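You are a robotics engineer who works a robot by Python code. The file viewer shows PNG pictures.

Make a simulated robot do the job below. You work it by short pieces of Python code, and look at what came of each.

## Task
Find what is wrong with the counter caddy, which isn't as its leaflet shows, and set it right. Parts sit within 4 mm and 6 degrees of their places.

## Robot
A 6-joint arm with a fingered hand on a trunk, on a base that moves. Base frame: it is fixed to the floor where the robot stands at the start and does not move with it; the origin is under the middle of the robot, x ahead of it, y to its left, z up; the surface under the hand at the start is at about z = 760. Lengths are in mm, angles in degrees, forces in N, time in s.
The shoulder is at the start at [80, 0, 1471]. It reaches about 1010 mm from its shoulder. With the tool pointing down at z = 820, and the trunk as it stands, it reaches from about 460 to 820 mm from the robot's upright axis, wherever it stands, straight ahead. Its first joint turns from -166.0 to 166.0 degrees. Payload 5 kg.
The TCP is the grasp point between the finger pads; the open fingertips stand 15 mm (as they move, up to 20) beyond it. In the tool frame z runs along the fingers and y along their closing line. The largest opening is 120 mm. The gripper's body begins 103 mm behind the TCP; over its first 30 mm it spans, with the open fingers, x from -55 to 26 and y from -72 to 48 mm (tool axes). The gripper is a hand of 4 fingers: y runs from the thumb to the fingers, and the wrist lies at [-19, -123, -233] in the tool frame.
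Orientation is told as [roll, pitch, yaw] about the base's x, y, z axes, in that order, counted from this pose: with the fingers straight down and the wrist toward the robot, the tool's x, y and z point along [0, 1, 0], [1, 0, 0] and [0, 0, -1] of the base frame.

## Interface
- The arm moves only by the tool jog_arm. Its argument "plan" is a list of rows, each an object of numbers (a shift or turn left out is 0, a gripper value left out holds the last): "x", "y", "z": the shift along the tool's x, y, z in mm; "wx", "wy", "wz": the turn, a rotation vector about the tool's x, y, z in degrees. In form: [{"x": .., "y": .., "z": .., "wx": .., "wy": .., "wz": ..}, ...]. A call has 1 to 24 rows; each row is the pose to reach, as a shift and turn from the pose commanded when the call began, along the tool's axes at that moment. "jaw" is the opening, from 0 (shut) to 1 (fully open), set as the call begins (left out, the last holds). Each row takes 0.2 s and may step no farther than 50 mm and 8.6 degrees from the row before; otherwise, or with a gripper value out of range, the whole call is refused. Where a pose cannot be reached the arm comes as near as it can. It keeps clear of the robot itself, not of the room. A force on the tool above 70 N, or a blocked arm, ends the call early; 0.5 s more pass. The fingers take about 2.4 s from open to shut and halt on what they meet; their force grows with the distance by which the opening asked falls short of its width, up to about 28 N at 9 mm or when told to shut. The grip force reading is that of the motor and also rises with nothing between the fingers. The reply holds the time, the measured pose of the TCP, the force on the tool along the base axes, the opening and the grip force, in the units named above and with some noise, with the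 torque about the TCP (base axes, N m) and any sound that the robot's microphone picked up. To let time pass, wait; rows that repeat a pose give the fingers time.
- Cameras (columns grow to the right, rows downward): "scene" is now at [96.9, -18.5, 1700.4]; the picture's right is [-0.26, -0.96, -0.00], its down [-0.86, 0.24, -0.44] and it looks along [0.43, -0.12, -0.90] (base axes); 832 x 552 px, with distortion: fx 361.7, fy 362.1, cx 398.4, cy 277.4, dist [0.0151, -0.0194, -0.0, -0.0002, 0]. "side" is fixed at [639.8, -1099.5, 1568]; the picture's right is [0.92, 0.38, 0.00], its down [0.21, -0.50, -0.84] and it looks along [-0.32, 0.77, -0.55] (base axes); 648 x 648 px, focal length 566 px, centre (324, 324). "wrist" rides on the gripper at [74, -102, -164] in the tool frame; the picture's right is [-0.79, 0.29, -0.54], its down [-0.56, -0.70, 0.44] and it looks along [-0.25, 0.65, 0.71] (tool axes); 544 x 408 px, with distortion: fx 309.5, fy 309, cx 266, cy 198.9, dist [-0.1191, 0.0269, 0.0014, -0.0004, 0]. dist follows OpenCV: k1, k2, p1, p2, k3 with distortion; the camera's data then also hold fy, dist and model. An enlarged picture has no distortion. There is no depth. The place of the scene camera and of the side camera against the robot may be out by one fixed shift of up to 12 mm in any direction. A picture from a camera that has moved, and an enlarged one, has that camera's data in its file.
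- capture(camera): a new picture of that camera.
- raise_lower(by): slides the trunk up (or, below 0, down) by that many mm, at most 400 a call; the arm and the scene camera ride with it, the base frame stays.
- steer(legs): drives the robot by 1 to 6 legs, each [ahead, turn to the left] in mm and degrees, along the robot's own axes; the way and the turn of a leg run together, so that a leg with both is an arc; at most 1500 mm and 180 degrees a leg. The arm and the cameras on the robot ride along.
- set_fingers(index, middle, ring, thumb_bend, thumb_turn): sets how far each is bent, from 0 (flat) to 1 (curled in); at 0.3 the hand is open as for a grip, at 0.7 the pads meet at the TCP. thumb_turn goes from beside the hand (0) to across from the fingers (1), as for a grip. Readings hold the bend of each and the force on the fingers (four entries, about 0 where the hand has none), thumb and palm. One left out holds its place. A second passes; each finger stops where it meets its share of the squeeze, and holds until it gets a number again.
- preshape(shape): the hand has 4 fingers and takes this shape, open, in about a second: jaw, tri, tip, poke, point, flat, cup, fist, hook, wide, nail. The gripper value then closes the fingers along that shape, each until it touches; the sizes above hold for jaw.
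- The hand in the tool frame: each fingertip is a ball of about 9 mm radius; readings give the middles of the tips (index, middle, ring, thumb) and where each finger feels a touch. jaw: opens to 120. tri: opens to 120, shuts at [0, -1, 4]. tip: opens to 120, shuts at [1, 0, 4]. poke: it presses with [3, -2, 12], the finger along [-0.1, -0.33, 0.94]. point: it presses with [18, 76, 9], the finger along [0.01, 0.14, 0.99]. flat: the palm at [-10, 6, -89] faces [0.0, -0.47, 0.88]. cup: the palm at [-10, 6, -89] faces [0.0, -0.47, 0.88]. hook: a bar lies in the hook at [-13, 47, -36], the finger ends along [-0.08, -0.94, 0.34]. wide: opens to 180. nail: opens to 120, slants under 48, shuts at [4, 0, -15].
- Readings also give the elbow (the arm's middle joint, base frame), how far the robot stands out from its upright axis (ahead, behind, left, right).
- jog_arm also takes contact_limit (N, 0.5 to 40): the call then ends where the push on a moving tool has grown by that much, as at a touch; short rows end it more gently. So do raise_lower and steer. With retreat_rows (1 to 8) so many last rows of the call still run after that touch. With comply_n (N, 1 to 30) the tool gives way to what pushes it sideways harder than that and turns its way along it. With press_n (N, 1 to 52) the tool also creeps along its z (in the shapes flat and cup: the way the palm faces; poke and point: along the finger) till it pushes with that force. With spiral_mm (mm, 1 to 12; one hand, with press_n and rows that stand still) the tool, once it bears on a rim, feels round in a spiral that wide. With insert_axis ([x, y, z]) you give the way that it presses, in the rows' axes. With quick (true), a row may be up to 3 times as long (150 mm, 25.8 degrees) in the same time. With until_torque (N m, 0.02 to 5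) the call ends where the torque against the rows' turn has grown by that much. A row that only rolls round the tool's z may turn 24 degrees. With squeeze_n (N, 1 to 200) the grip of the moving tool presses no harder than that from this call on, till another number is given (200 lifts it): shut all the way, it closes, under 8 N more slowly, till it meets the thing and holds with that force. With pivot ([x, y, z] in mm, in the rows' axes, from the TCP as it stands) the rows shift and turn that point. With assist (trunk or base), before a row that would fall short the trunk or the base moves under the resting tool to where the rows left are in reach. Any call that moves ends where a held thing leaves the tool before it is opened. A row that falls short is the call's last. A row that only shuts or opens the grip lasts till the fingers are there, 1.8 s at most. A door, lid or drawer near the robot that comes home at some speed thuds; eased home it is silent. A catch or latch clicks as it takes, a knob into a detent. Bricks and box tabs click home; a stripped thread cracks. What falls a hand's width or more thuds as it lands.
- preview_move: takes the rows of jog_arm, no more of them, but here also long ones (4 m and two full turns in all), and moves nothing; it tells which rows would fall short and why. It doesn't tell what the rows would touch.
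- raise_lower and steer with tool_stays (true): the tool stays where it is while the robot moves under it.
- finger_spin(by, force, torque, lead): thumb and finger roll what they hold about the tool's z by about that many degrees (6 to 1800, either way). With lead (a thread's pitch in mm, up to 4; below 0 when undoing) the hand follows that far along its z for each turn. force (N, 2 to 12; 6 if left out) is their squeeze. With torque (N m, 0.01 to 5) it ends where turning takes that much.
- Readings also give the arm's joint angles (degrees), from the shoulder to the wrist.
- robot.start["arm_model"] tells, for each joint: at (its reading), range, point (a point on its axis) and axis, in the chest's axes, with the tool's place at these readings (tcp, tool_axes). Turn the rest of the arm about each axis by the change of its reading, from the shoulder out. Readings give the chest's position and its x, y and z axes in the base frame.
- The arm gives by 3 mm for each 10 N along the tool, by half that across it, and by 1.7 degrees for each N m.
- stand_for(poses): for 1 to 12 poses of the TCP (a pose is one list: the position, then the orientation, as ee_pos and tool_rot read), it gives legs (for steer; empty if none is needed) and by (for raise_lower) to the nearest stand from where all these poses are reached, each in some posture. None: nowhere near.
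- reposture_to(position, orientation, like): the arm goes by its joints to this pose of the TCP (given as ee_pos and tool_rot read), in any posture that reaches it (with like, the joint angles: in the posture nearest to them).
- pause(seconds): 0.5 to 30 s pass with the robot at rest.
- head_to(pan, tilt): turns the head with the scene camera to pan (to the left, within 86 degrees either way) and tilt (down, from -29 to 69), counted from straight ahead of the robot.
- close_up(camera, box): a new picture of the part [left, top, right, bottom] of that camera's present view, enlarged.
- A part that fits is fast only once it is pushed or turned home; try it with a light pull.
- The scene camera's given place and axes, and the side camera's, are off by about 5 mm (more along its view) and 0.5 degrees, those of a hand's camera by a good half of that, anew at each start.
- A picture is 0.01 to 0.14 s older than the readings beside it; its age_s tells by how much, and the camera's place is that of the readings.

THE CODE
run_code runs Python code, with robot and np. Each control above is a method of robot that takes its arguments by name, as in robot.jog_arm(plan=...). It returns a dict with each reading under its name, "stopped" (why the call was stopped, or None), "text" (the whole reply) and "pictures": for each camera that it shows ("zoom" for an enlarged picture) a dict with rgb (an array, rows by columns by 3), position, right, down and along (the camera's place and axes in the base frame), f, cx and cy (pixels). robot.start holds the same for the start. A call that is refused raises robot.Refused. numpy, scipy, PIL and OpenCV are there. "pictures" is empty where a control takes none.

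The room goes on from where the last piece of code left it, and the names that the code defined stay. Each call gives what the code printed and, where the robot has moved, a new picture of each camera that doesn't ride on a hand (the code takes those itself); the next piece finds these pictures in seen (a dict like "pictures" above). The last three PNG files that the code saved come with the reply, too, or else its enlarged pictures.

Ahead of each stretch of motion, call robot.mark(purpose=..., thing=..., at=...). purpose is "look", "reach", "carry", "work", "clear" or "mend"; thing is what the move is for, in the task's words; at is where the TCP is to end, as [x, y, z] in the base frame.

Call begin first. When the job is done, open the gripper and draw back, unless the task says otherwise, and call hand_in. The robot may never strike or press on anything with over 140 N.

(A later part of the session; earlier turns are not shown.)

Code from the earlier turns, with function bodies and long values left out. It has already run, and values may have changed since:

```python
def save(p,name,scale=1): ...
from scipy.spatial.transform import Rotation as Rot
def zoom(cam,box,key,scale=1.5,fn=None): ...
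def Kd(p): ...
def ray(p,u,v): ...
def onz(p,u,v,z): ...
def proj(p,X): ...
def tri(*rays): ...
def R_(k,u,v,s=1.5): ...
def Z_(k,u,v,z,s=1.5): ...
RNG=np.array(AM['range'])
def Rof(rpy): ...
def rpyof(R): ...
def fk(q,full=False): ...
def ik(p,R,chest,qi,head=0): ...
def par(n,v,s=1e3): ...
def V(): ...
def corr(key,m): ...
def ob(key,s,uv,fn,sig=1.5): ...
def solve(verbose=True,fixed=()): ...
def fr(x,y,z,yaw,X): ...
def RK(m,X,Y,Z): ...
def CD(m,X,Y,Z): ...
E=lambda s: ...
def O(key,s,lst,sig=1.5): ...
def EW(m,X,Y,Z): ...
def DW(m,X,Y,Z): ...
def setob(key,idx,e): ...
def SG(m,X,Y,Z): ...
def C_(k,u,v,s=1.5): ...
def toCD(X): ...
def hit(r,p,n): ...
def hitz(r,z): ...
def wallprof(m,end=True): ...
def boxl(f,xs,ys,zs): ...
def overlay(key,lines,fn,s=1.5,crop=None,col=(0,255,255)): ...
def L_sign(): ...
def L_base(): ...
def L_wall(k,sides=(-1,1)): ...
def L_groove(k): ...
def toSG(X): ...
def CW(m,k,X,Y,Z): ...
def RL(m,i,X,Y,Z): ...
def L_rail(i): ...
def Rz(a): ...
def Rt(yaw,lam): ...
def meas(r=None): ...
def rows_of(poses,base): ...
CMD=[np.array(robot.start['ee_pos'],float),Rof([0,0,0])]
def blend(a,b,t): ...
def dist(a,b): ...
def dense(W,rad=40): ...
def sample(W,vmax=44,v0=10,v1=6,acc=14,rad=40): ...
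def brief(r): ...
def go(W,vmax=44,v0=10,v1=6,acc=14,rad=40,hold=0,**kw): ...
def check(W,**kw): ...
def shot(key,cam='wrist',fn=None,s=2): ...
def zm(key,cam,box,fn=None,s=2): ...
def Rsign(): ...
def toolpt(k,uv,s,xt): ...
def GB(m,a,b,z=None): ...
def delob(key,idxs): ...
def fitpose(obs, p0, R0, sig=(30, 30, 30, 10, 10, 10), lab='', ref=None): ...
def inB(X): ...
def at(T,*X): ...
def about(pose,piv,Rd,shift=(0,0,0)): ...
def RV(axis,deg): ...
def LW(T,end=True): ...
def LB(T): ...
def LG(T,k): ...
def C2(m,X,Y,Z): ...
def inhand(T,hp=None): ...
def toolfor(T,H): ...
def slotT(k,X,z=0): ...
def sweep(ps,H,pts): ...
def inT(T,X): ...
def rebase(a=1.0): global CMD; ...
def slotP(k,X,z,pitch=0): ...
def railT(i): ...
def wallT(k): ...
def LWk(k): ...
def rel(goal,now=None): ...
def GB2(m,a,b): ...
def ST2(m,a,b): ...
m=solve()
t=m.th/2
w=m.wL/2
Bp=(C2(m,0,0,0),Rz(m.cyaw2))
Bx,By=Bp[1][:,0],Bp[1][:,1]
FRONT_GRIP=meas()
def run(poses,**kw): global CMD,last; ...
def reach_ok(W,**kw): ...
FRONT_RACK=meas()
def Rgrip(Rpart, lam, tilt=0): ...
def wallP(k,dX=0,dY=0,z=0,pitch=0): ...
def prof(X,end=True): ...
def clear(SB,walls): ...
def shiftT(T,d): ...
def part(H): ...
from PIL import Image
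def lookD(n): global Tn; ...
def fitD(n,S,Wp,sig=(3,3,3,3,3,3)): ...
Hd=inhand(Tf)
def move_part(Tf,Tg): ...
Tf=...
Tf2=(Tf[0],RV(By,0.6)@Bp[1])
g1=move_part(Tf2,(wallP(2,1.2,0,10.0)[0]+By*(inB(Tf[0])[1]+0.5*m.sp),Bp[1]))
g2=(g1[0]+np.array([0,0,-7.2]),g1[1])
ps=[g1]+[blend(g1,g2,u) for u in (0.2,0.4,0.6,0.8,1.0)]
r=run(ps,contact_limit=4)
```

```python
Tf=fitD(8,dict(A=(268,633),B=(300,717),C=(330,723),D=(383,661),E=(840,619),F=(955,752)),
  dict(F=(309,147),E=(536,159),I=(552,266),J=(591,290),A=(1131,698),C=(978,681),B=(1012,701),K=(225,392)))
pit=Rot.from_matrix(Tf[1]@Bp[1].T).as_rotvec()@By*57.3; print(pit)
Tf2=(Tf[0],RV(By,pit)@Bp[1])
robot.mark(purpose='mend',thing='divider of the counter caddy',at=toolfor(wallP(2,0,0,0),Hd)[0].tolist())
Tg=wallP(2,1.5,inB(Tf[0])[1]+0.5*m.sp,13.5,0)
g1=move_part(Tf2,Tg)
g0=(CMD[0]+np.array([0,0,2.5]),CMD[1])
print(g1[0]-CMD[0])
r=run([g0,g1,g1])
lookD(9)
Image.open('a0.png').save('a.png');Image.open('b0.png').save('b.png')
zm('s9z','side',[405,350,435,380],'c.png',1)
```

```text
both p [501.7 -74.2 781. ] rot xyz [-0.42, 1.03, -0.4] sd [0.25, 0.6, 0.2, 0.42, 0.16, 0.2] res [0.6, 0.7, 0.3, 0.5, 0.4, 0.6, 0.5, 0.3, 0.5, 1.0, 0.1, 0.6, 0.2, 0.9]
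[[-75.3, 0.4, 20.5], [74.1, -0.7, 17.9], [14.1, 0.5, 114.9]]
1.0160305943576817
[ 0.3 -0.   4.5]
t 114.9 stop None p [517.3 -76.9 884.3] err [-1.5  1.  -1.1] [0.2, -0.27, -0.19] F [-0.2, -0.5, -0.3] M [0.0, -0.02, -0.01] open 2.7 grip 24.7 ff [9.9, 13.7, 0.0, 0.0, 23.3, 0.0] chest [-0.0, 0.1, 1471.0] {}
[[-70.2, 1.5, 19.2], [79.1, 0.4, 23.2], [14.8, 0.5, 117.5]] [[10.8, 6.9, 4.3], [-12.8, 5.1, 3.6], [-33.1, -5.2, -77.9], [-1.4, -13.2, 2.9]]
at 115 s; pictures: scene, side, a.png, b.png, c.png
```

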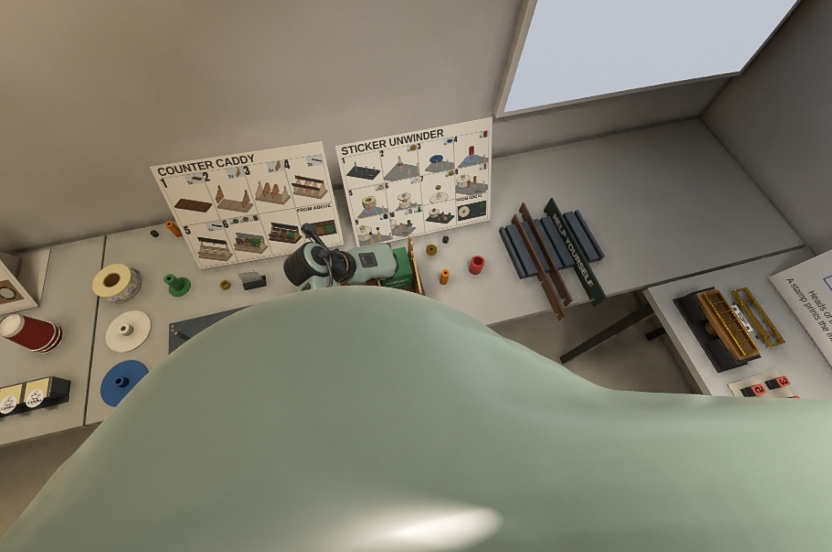

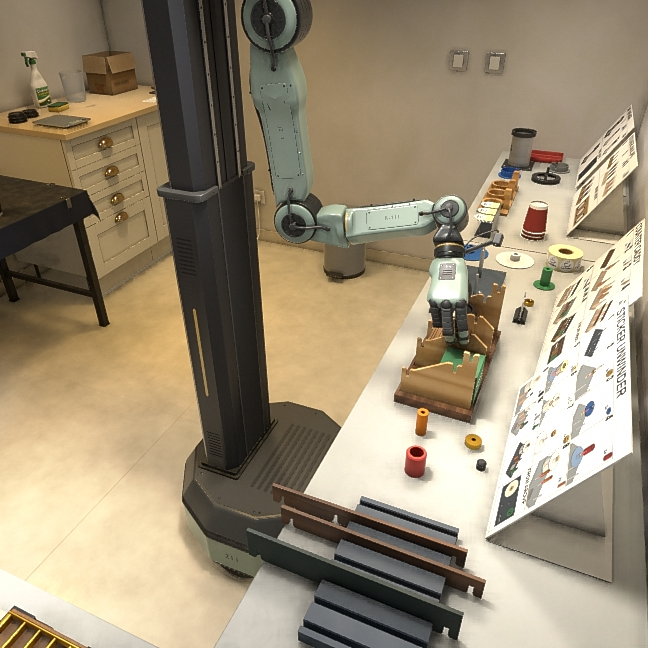

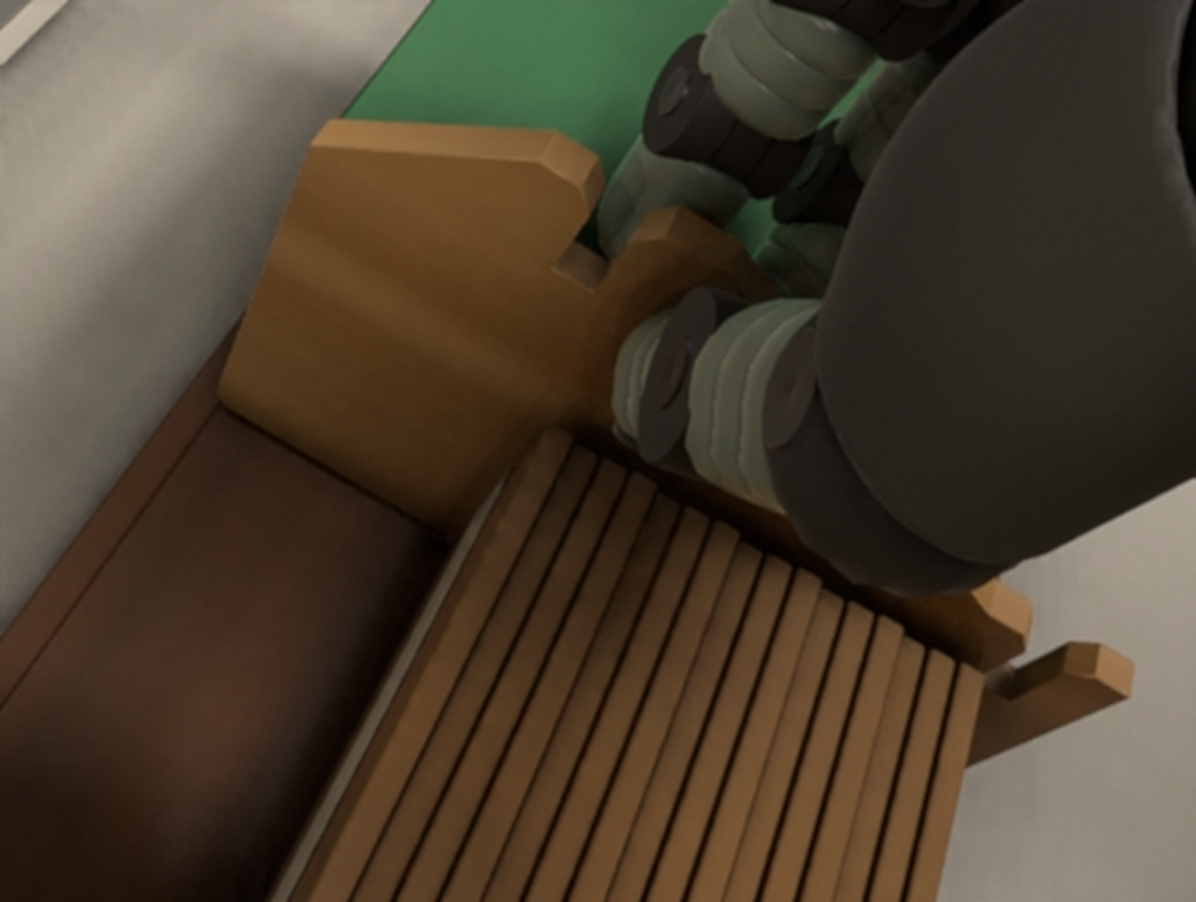

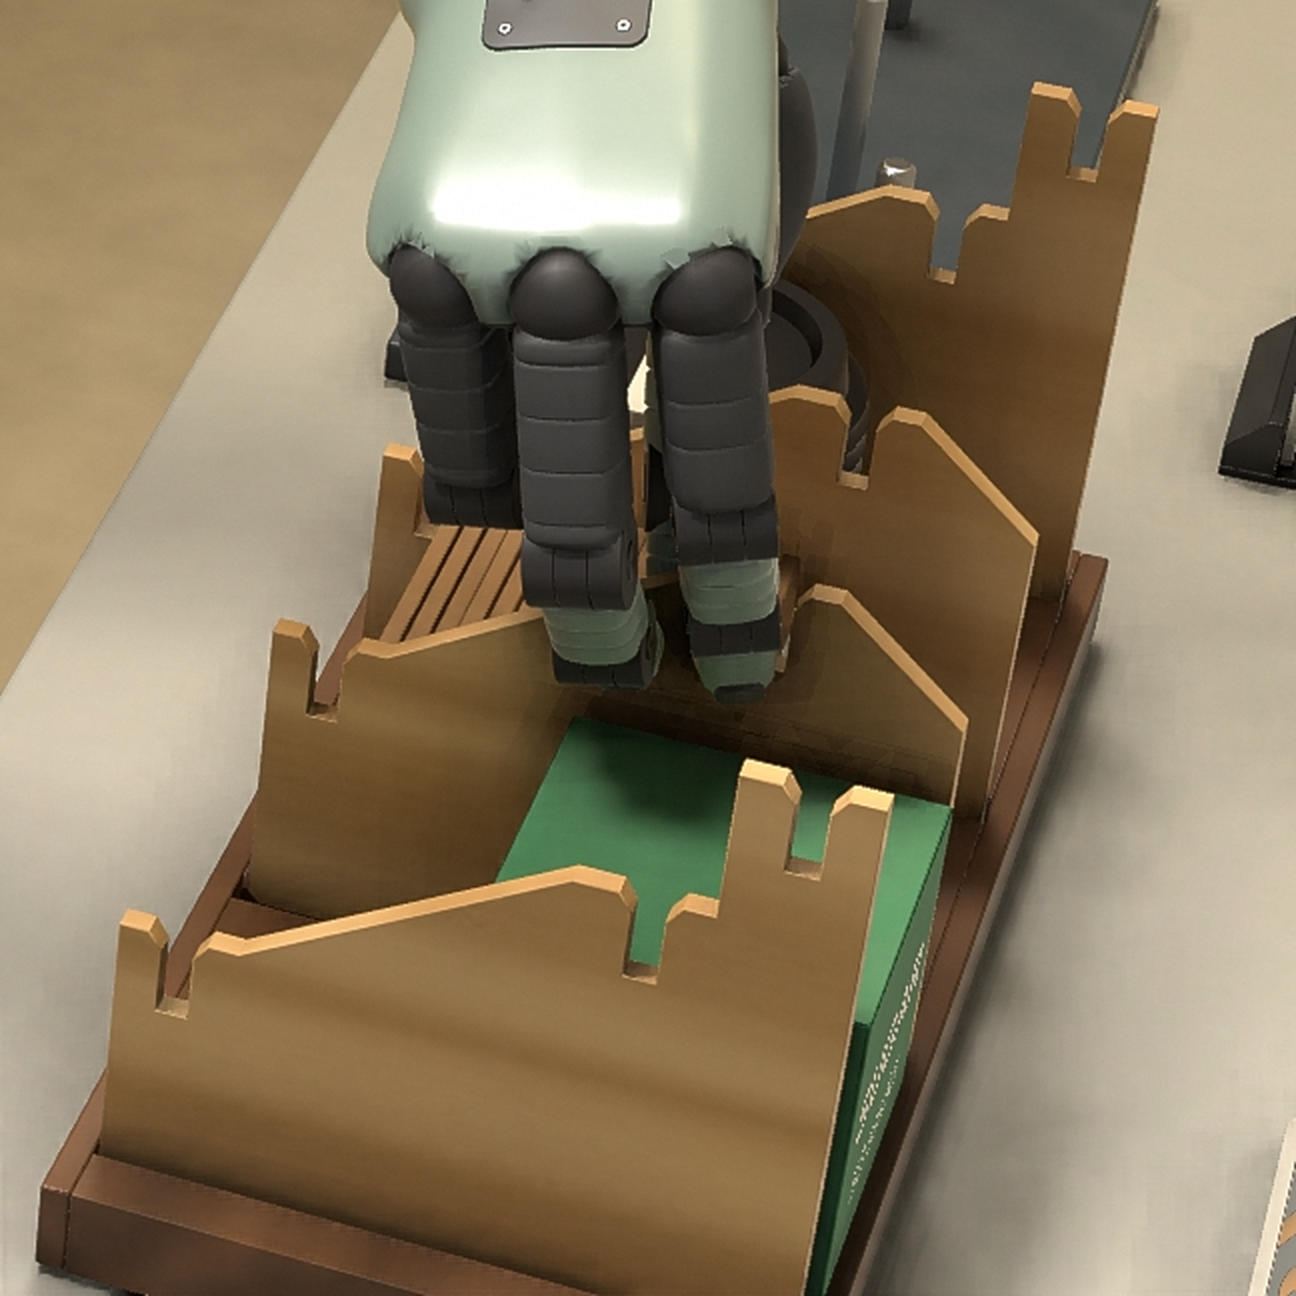

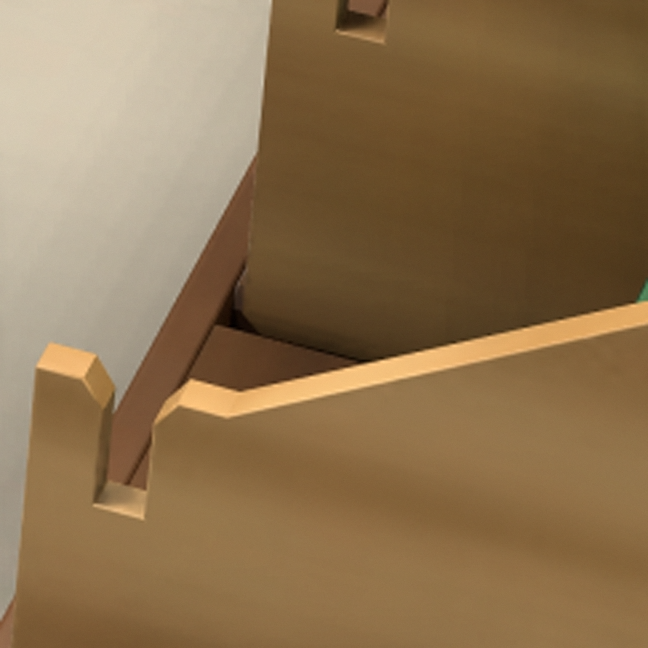

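```python
Tf=fitD(9,dict(A=(273,632),B=(305,715),C=(336,720),D=(388,657),E=(841,603),F=(961,733),G=(247,888)),
  dict(F=(311,145),E=(540,159),I=(554,266),J=(593,290),A=(1126,699),C=(973,682),B=(1007,702),K=(217,394)))
zm('w9z','wrist',[145,255,235,322],'b.png',2)
overlay('w9z',[[at(Tf,x,t,z) for x,z in wallprof(m,False)]]+LG(Bp,2),'a.png',2)
overlay('s9z',[[at(Tf,x,-t,z) for x,z in wallprof(m,False)]]+LG(Bp,2),'c.png',2)
```

```text
both p [505.  -74.1 784.1] rot xyz [0.09, -0.64, -0.07] sd [0.24, 0.56, 0.21, 0.39, 0.15, 0.21] res [0.1, 1.3, 1.0, 0.9, 0.9, 1.2, 2.0, 1.6, 0.8, 1.1, 1.5, 0.7, 0.5, 0.5, 1.1]
[[-72.0, 0.2, 21.5], [77.4, -0.0, 23.1], [14.6, -0.1, 118.4]]
at 115 s; pictures: b.png, a.png, c.png
```

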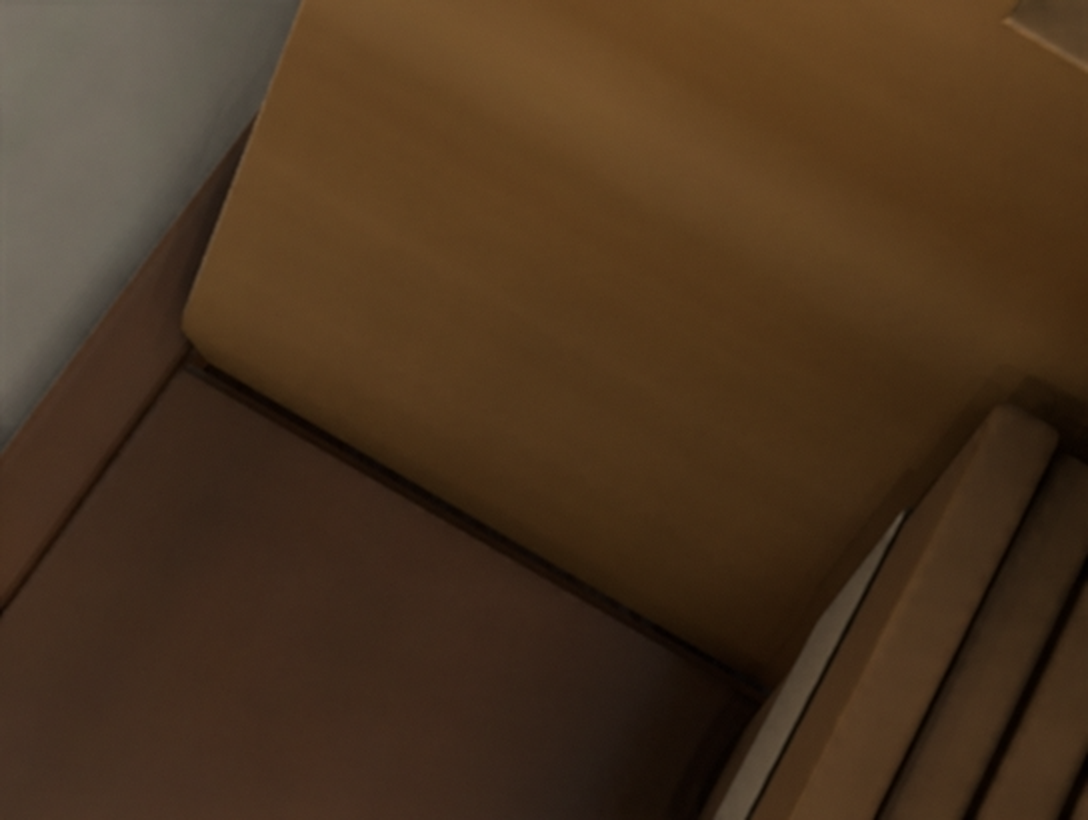

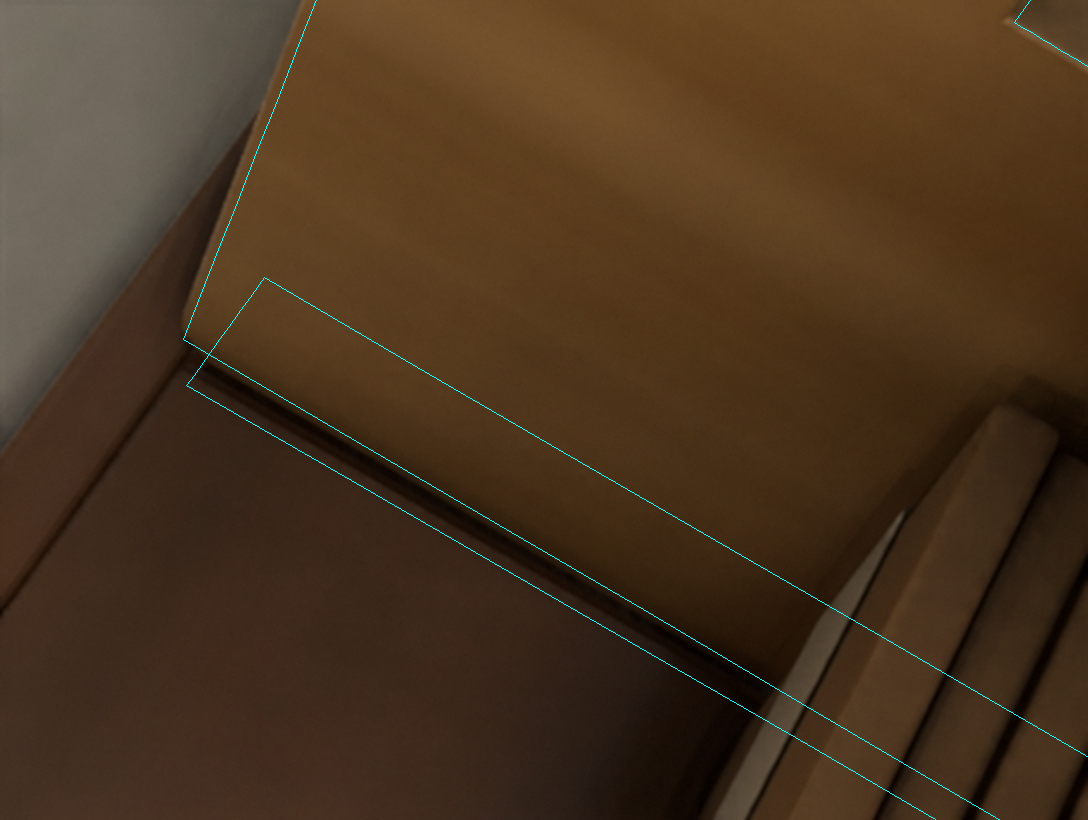

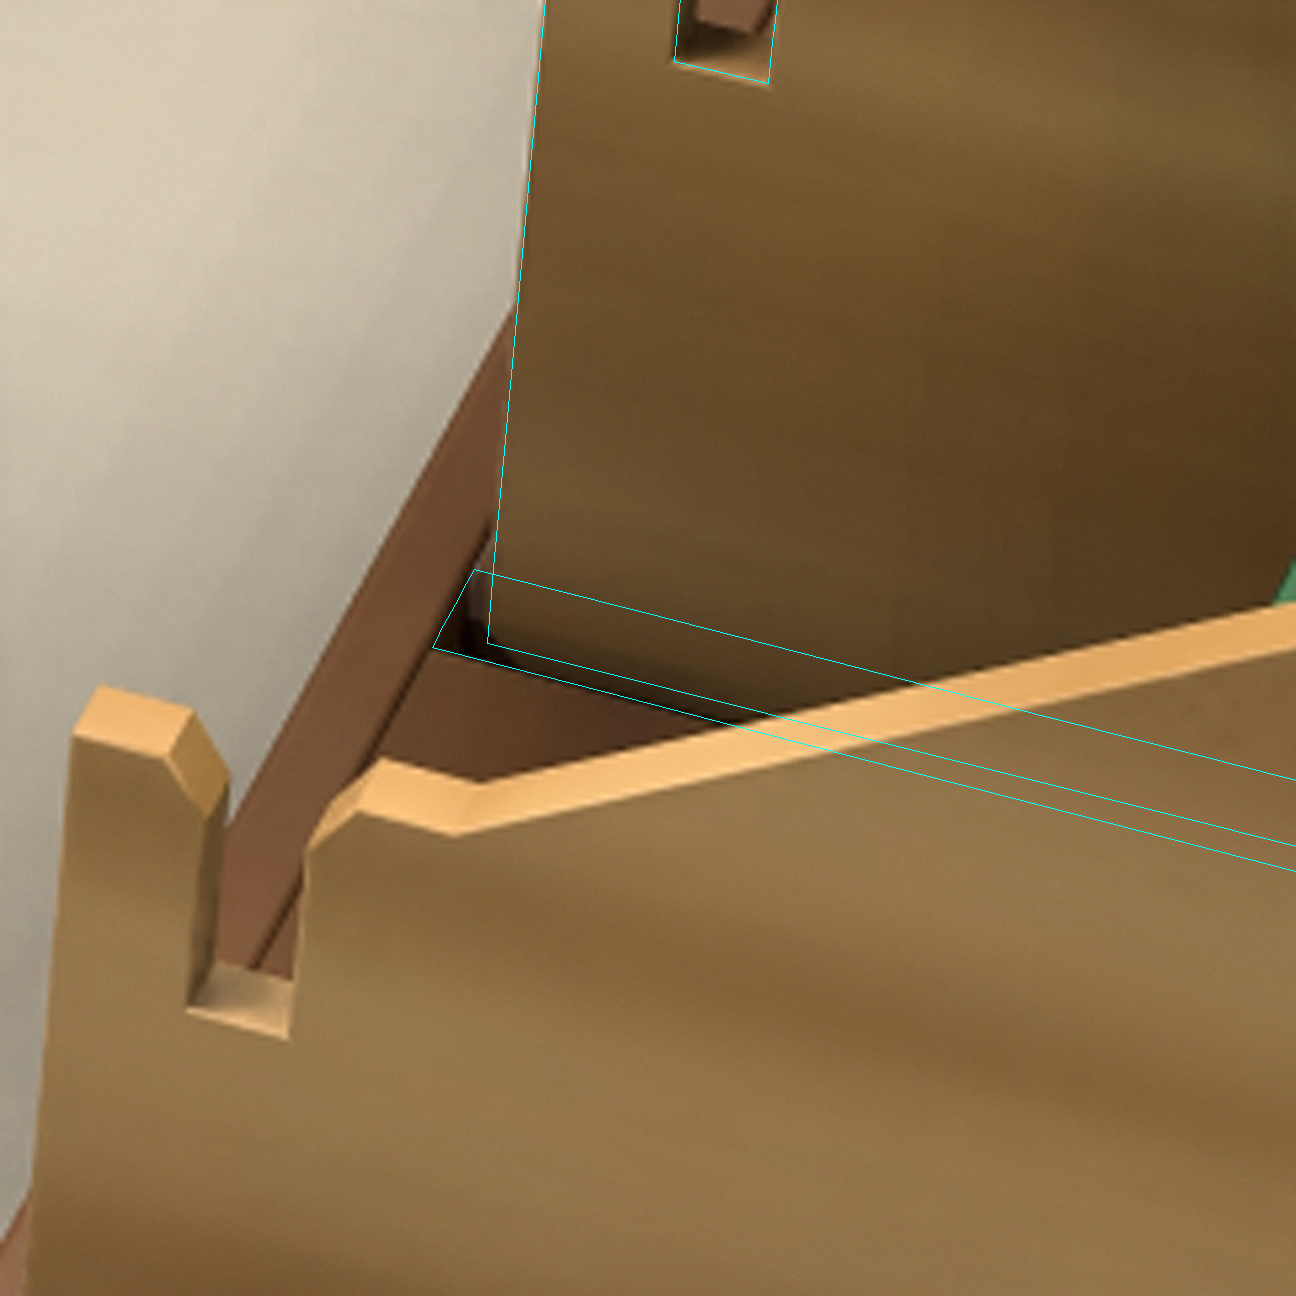

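```python
def wallF(k,xf,zf,pitch,dY=0):
    R=RV(By,pitch)@Bp[1]; f=at(Bp,xf,(1.5-k)*m.sp+dY,zf); return f+R@np.array([w,0,0]),R
pit=Rot.from_matrix(Tf[1]@Bp[1].T).as_rotvec()@By*57.3
Tf2=(Tf[0],RV(By,pit)@Bp[1]); dY=inB(Tf[0])[1]+0.5*m.sp
ps=[move_part(Tf2,wallF(2,x,z,p,dY)) for x,z,p in [(-72.6,19.5,-1.2),(-73.0,18.0,-1.6),(-74.3,17.4,-1.6),(-74.5,17.0,-1.5),(-74.4,16.0,-0.9),(-74.3,14.6,-0.4),(-74.2,13.2,0)]]
print([(p[0]-CMD[0]).round(1).tolist() for p in ps])
r=run(ps,contact_limit=4)
print(r['text'])
lookD(10)
overlay('s10',LWk(2)+LG(Bp,2)+LWk(3)+LWk(1),'b.png',2)
Image.open('a0.png').save('a.png')
zm('s10z','side',[405,350,435,380],'c.png',1)
```

```text
[[-1.6, 0.1, -1.1], [-2.7, 0.1, -2.0], [-4.0, 0.1, -2.6], [-4.0, 0.1, -3.1], [-2.9, 0.1, -5.1], [-1.9, 0.1, -7.2], [-1.1, 0.0, -9.3]]
t 116.8 stop None p [517.3 -77.4 876.2] err [-0.4  0.5  0. ] [-0.05, -0.42, -0.23] F [0.2, -0.3, -0.8] M [0.01, -0.06, -0.01] open 2.1 grip 23.9 ff [9.9, 12.5, 0.0, 0.1, 22.6, 0.0] chest [0.3, 0.1, 1471.0] {}
time: 116.8
ee_pos: [517.3, -77.4, 876.2]
tool_rot: [10.8, -4.9, -87.5]
wrist_force: [0.2, -0.3, -0.8]
moment: [0.01, -0.06, -0.01]
opening: 2.1
grasp_force: 23.9
shape: tri
bend: [0.7, 0.71, 1.0, 0.67, 1.0]
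finger forces: [9.9, 12.5, 0.0, 0.1, 22.6, 0.0]
fingertips: [[10.7, 7.0, 3.8], [-12.8, 5.1, 3.6], [-33.1, -5.2, -77.9], [-1.8, -12.5, 3.5]]
touch: [[10.2, 0.6, 4.8], [-13.1, -1.3, 2.9], -, [-2.2, -6.6, 3.2]]
joint angles: [-9.4, -1.0, 0.0, 102.0, -42.9, -94.1, 94.2]
elbow: [108.7, 4.4, 1063.0]
joints allow a turn about the tool's z of: [40.0, -200.0]
trunk travel left (down, up): [-750.0, 90.0]
robot x, y, heading: [-4.5, 0.4, 0.3]
stands out: [566.0, 296.0, 338.0, 338.0]
chest position: [0.3, 0.1, 1471.0]
chest axes: [[1.0, 0.0, -0.0002], [0.0, 1.0, 0.0], [0.0002, 0.0, 1.0]]
head pan, tilt: [-15.4, 63.6]
[[-71.1, 0.6, 11.8], [78.3, -0.5, 14.6], [14.8, -0.0, 109.4]] [[10.7, 7.0, 3.8], [-12.8, 5.1, 3.6], [-33.1, -5.2, -77.9], [-1.8, -12.5, 3.5]]
at 117 s; pictures: scene, side, b.png, a.png, c.png
```

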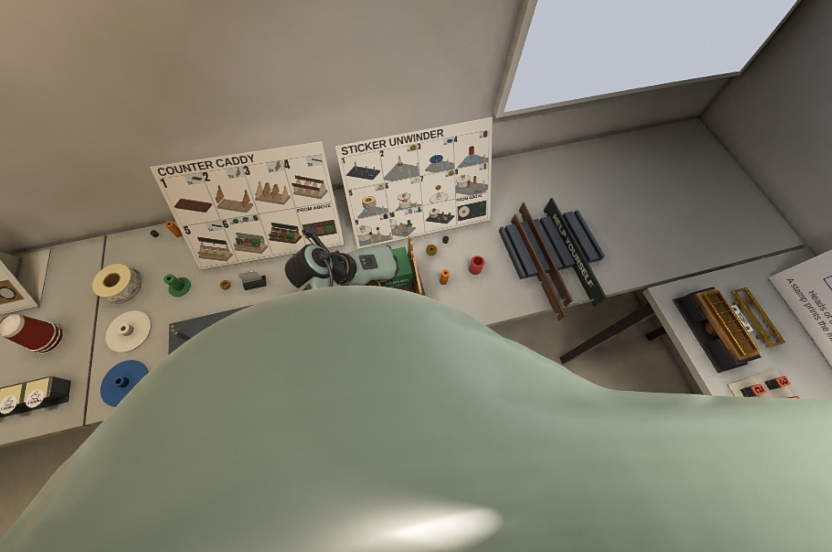

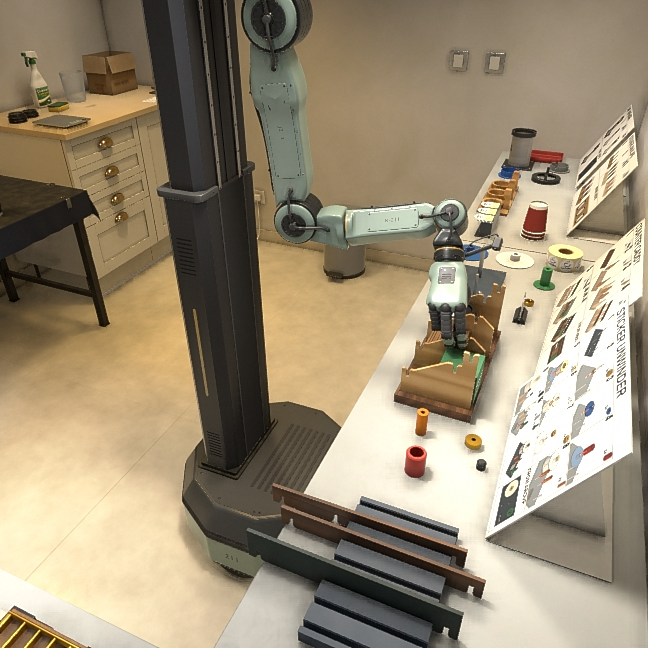

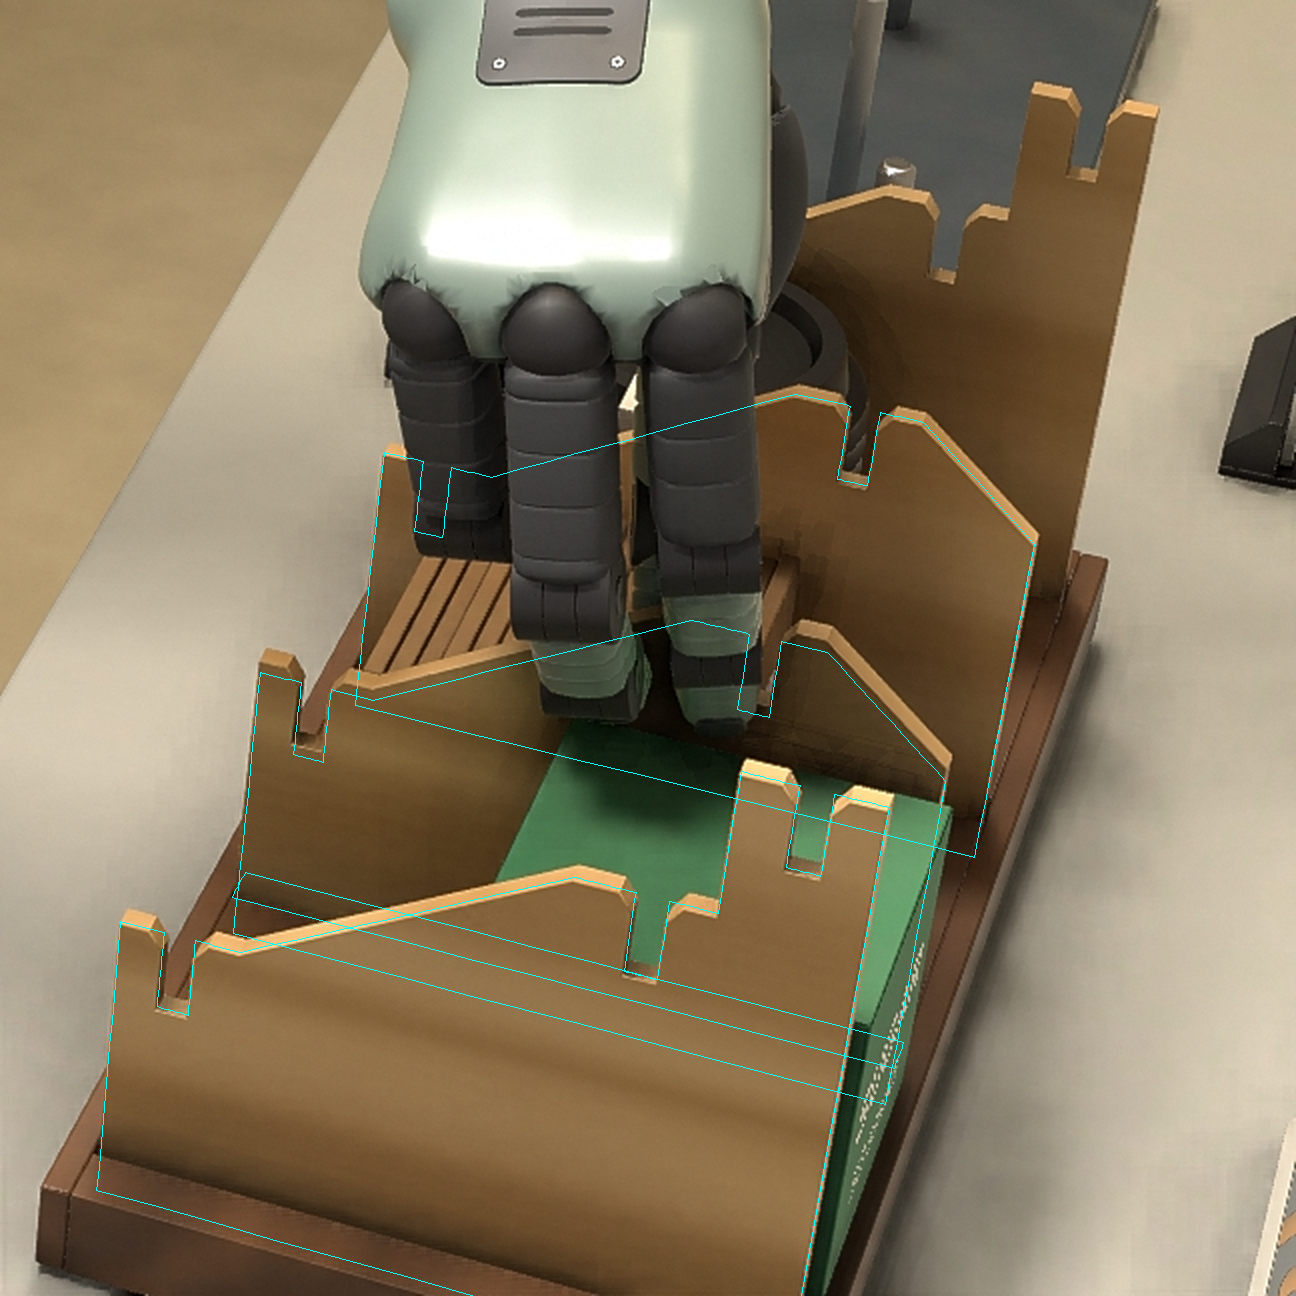

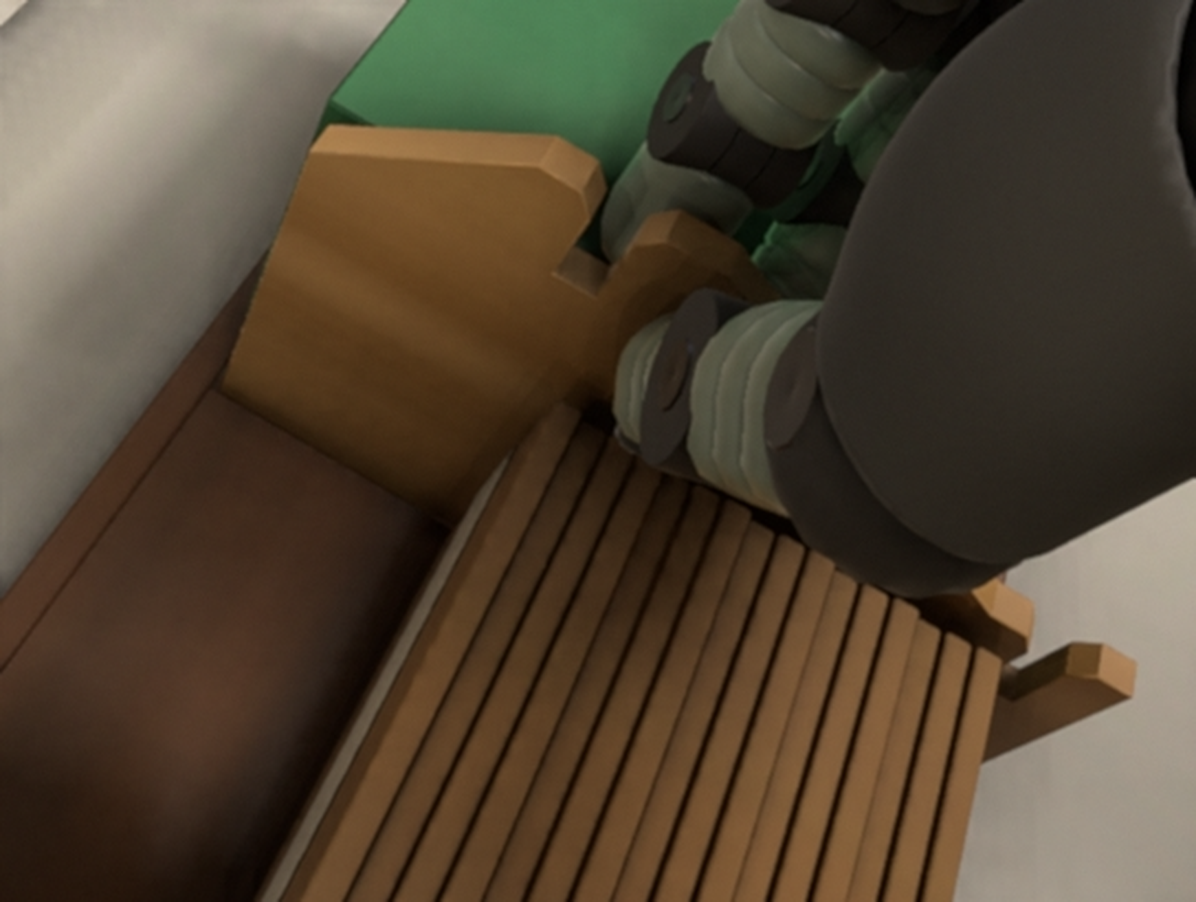

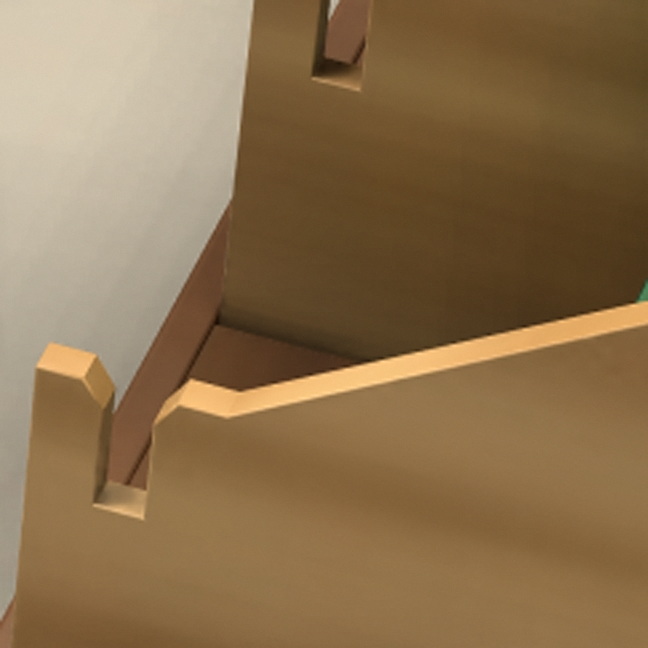

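```python
for n in ['FRONT_RACK','FRONT_GRIP','FRONT_CMD','BACK_GRIP','BACK_CMD','SIGN_GRIP','BOX_GRIP','BOX_END','T3','T2','T5']:
    v=globals()[n]; print(n,np.round(v[0],1),rpyof(v[1]))
print(RNG)
for tilt in (0,-2,-4,-5):
    q=(at(Bp,m.n1,-79,76.7),RV(By,tilt)@Bp[1]@Rt(0,0))
    print(tilt,robot.preview_move(plan=rows_of([q],CMD))['text'][:600])
```

```text
FRONT_RACK [ 418.4 -562.5  798.2] [  4.1  -3.6 -88.8]
FRONT_GRIP [ 439.4 -101.1  838.5] [ 1.   0.2 -2.2]
FRONT_CMD [ 440.  -100.9  838.5] [ 1.  0. -2.]
BACK_GRIP [538.  -49.9 879.2] [ 1.   0.2 -2.1]
BACK_CMD [537.6 -49.2 879. ] [ 1.  0. -2.]
SIGN_GRIP [ 434.2 -642.5  814.3] [ 12.2  -3.3 -85.6]
BOX_GRIP [ 487.3 -107.6  857.1] [-3.7  3.4 -2.2]
BOX_END [ 538.2 -110.   856.9] [-3.9  3.5 -2.2]
T3 [ 497.4 -563.9  765.7] [180.   0.  -1.]
T2 [ 463.5 -526.2  766. ] [180.   0.  -1.]
T5 [ 475.5 -640.2  766. ] [180.   0.  -1.]
[[-164.  164.]
 [ -66.  124.]
 [   0.    0.]
 [   2.  147.]
 [-164.  164.]
 [-115.  115.]
 [-172.  172.]]
0 would fall short: row 1 (row 1: the arm would meet the robot's body; short by 38.0 mm and 36.0 degrees; the last pose is in reach with the trunk moved by -100.0 mm; with assist the robot looks for a place from which the rows are in reach)
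fingertips at the last pose, as now bent (base frame): [[446.0, -90.0, 834.0], [443.0, -113.0, 834.0], [432.0, -134.0, 915.0], [426.0, -101.0, 834.0]]
-2 would fall short: row 1 (row 1: the arm would meet the robot's body; short by 40.0 mm and 38.0 degrees; the last pose is in reach with the trunk moved by -100.0 mm; with assist the robot looks for a place from which the rows are in reach)
fingertips at the last pose, as now bent (base frame): [[446.0, -90.0, 834.0], [443.0, -113.0, 834.0], [429.0, -134.0, 915.0], [426.0, -101.0, 834.0]]
-4 would fall short: row 1 (row 1: the arm would meet the robot's body; short by 43.0 mm and 40.0 degrees; the last pose is in reach with the trunk moved by -150.0 mm; with assist the robot looks for a place from which the rows are in reach)
fingertips at the last pose, as now bent (base frame): [[446.0, -90.0, 834.0], [444.0, -113.0, 834.0], [427.0, -134.0, 915.0], [426.0, -101.0, 834.0]]
-5 would fall short: row 1 (row 1: the arm would meet the robot's body; short by 43.0 mm and 41.0 degrees; the last pose is in reach with the trunk moved by -150.0 mm; with assist the robot looks for a place from which the rows are in reach)
fingertips at the last pose, as now bent (base frame): [[447.0, -90.0, 834.0], [444.0, -113.0, 834.0], [425.0, -133.0, 915.0], [426.0, -101.0, 833.0]]
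at 117 s; pictures: scene, side
```

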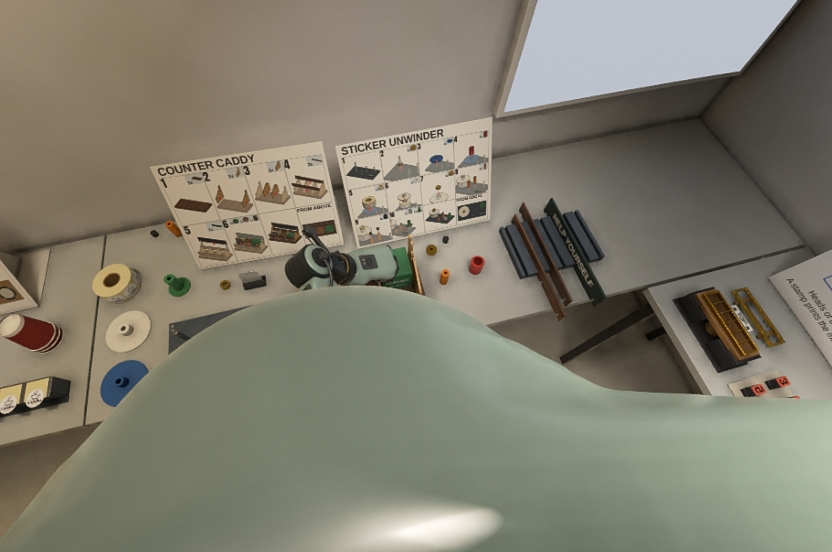

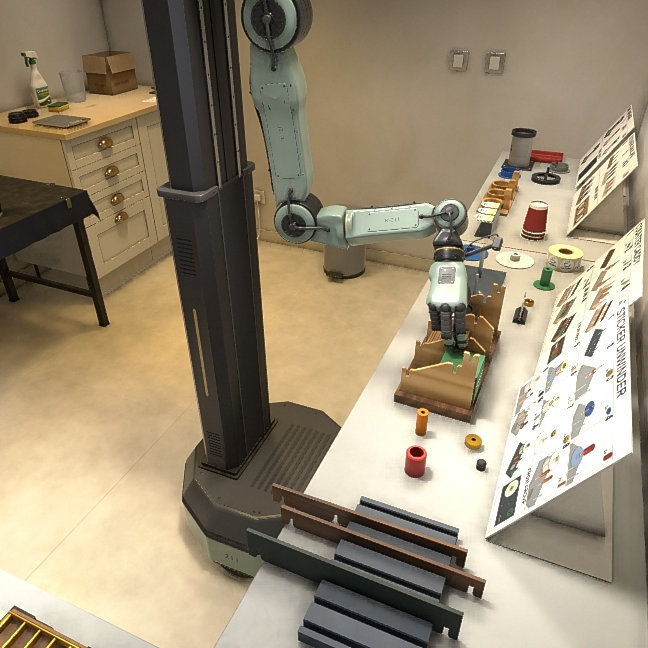

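```python
def q_of(P_,dz=0,qi=None):
    q,e=ik(P_[0],P_[1],[0,0,1471+dz],qi if qi is not None else [-10,0,0,100,0,-70,0],0.3)
    _,_,pts=fk(q,True); return q,e,pts[3]+np.array([0,0,1471+dz])
q,e,el=q_of(FRONT_GRIP); print(q.round(0),el)
for dz in (-60,-100,-150):
    for tilt in (-2,-4):
        out=[]
        for h in (0,60):
            P_=(at(Bp,m.n1,-79,76.7+h),RV(By,tilt)@Bp[1]@Rt(0,0))
            q,e,el=q_of(P_,dz); out.append((q.round(0).tolist(),round(e,1),el.round(0).tolist()))
        print(dz,tilt,out)
for dz in (60,100,150):
    for tilt in (-2,-4):
        seq=[(np.array([500,-300,950.]),Rt(-60,5)),(FRONT_RACK[0]+np.array([0,0,dz]),Rt(-90,0)),(np.array([420,-500,895.+dz]),Rt(-45,0)),(np.array([425,-430,895.+dz]),RV(By,tilt)@Bp[1]@Rt(0,0))]+[(at(Bp,m.n1,y,76.7+h+dz),RV(By,tilt)@Bp[1]@Rt(0,0)) for y,h in [(-250,60),(-160,60),(-79,60),(-79,30),(-79,0)]]
        print(dz,tilt,robot.preview_move(plan=rows_of(seq,CMD))['text'].split('\n')[0][:400])
```

```text
[ 27. -16.   0. 113.  17. -64. -27.] [  11.8   35.3 1069.4]
-60 -2 [([27.0, -17.0, 0.0, 123.0, 16.0, -70.0, -25.0], np.float64(0.0), [7.0, 38.0, 1010.0]), ([27.0, -15.0, 0.0, 132.0, 16.0, -81.0, -22.0], np.float64(0.0), [22.0, 30.0, 1007.0])]
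-60 -4 [([28.0, -18.0, 0.0, 123.0, 18.0, -68.0, -27.0], np.float64(0.0), [1.0, 42.0, 1012.0]), ([28.0, -16.0, 0.0, 132.0, 17.0, -78.0, -23.0], np.float64(0.0), [14.0, 35.0, 1009.0])]
-100 -2 [([27.0, -16.0, 0.0, 129.0, 16.0, -77.0, -23.0], np.float64(0.0), [16.0, 33.0, 968.0]), ([27.0, -12.0, 0.0, 137.0, 15.0, -89.0, -20.0], np.float64(0.0), [40.0, 21.0, 965.0])]
-100 -4 [([28.0, -17.0, 0.0, 129.0, 17.0, -75.0, -25.0], np.float64(0.0), [8.0, 38.0, 970.0]), ([28.0, -13.0, 0.0, 137.0, 17.0, -86.0, -21.0], np.float64(0.0), [31.0, 26.0, 966.0])]
-150 -2 [([27.0, -13.0, 0.0, 135.0, 15.0, -87.0, -21.0], np.float64(0.0), [35.0, 23.0, 915.0]), ([27.0, -7.0, 0.0, 142.0, 16.0, -99.0, -17.0], np.float64(0.0), [71.0, 5.0, 912.0])]
-150 -4 [([28.0, -14.0, 0.0, 136.0, 17.0, -84.0, -22.0], np.float64(0.0), [26.0, 29.0, 917.0]), ([28.0, -8.0, 0.0, 143.0, 17.0, -96.0, -18.0], np.float64(0.0), [61.0, 10.0, 913.0])]
60 -2 would fall short: row 8, 9 (row 8: the arm would meet the robot's body; short by 6.0 mm and 0.0 degrees; the last pose is in reach with the trunk moved by -50.0 mm; with assist the robot looks for a place from which the rows are in reach)
60 -4 would fall short: row 7, 8, 9 (row 7: the arm would meet the robot's body; short by 4.0 mm and 0.0 degrees; the last pose is in reach with the trunk moved by -100.0 mm; with assist the robot looks for a place from which the rows are in reach)
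100 -2 every row is in reach
100 -4 would fall short: row 9 (row 9: the arm would meet the robot's body; short by 24.0 mm and 0.0 degrees; the last pose is in reach with the trunk moved by -50.0 mm; with assist the robot looks for a place from which the rows are in reach)
150 -2 every row is in reach
150 -4 every row is in reach
at 117 s; pictures: scene, side
```

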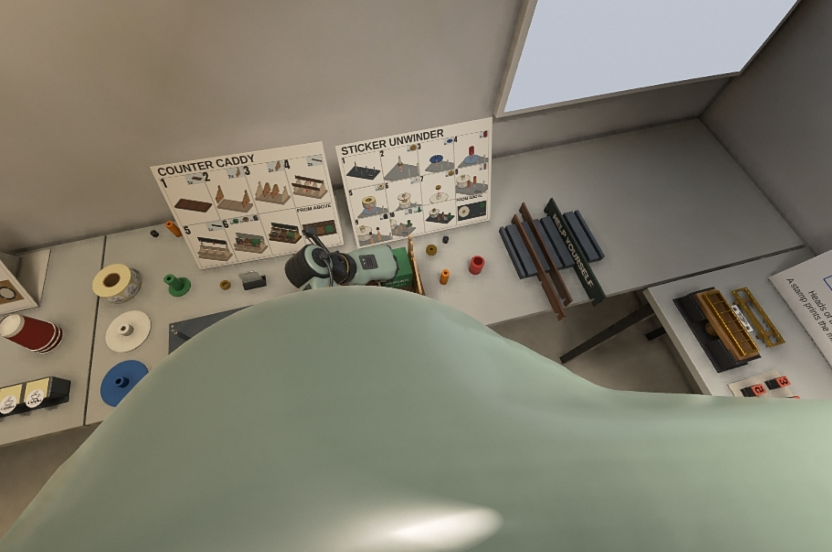

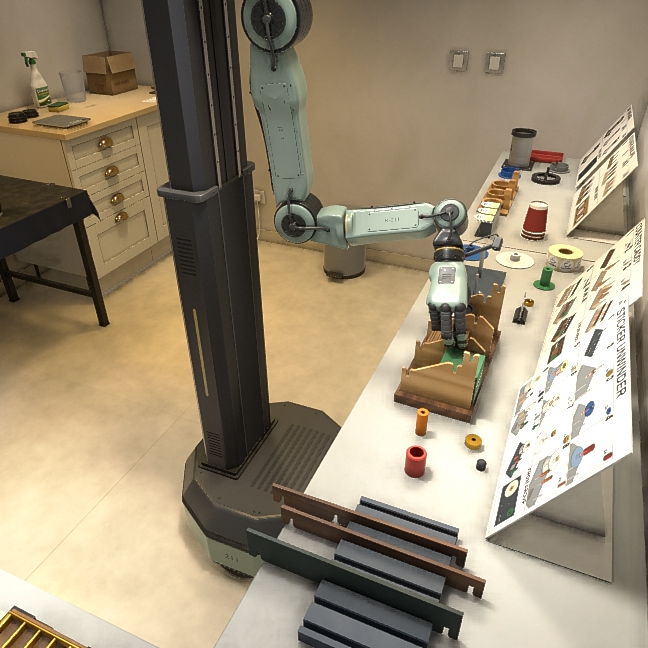

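```python
robot.mark(purpose='clear',thing='divider of the counter caddy',at=(CMD[0]+np.array([0,0,55])).tolist())
r=run([tuple(CMD)]*3,jaw=0.125)
print(r['fingertips'])
zm('s11','side',[390,275,520,405],'b0.png',2)
overlay('s11',LWk(2)+LG(Bp,2)+LWk(3)+LWk(1),'b.png',2)
zm('w11','wrist',[120,200,360,380],'a.png',2.2)
Tr=fitpose([('s2',2,(90,502),(t,-m.rl/2,m.rh)),('s2',2,(93,587),(t,-m.rl/2,0),3),('s2',2,(1242,928),(t,m.rl/2,m.rh)),('s2',2,(1220,1016),(t,m.rl/2,0))],*slotT(3,56),sig=(10,0.4,0.3,1,0.1,0.2),ref=slotT(3,56)[1])
print(slotT(3,56)[0])
```

```text
t 118.4 stop None p [517.3 -77.4 876.1] err [-0.4  0.5 -0.1] [-0.05, -0.42, -0.23] F [0.7, -0.1, 0.3] M [0.0, 0.0, 0.0] open 14.4 grip 0.1 ff [0.1, 0.0, 0.1, 0.2, 0.0, 0.0] chest [-0.0, 0.1, 1471.0] {}
[[10.5, 16.4, 5.3], [-10.5, 16.5, 4.4], [-33.2, -8.7, -65.5], [0.3, -17.7, 3.7]]
 p [ 497.8 -564.   765.6] rot xyz [0.03, 0.02, -0.3] sd [0.32, 0.32, 0.29, 0.63, 0.1, 0.13] res [1.8, 0.3, 0.9, 0.7]
[ 496.4 -563.9  765.7]
at 118 s; pictures: scene, side, b0.png, b.png, a.png
```

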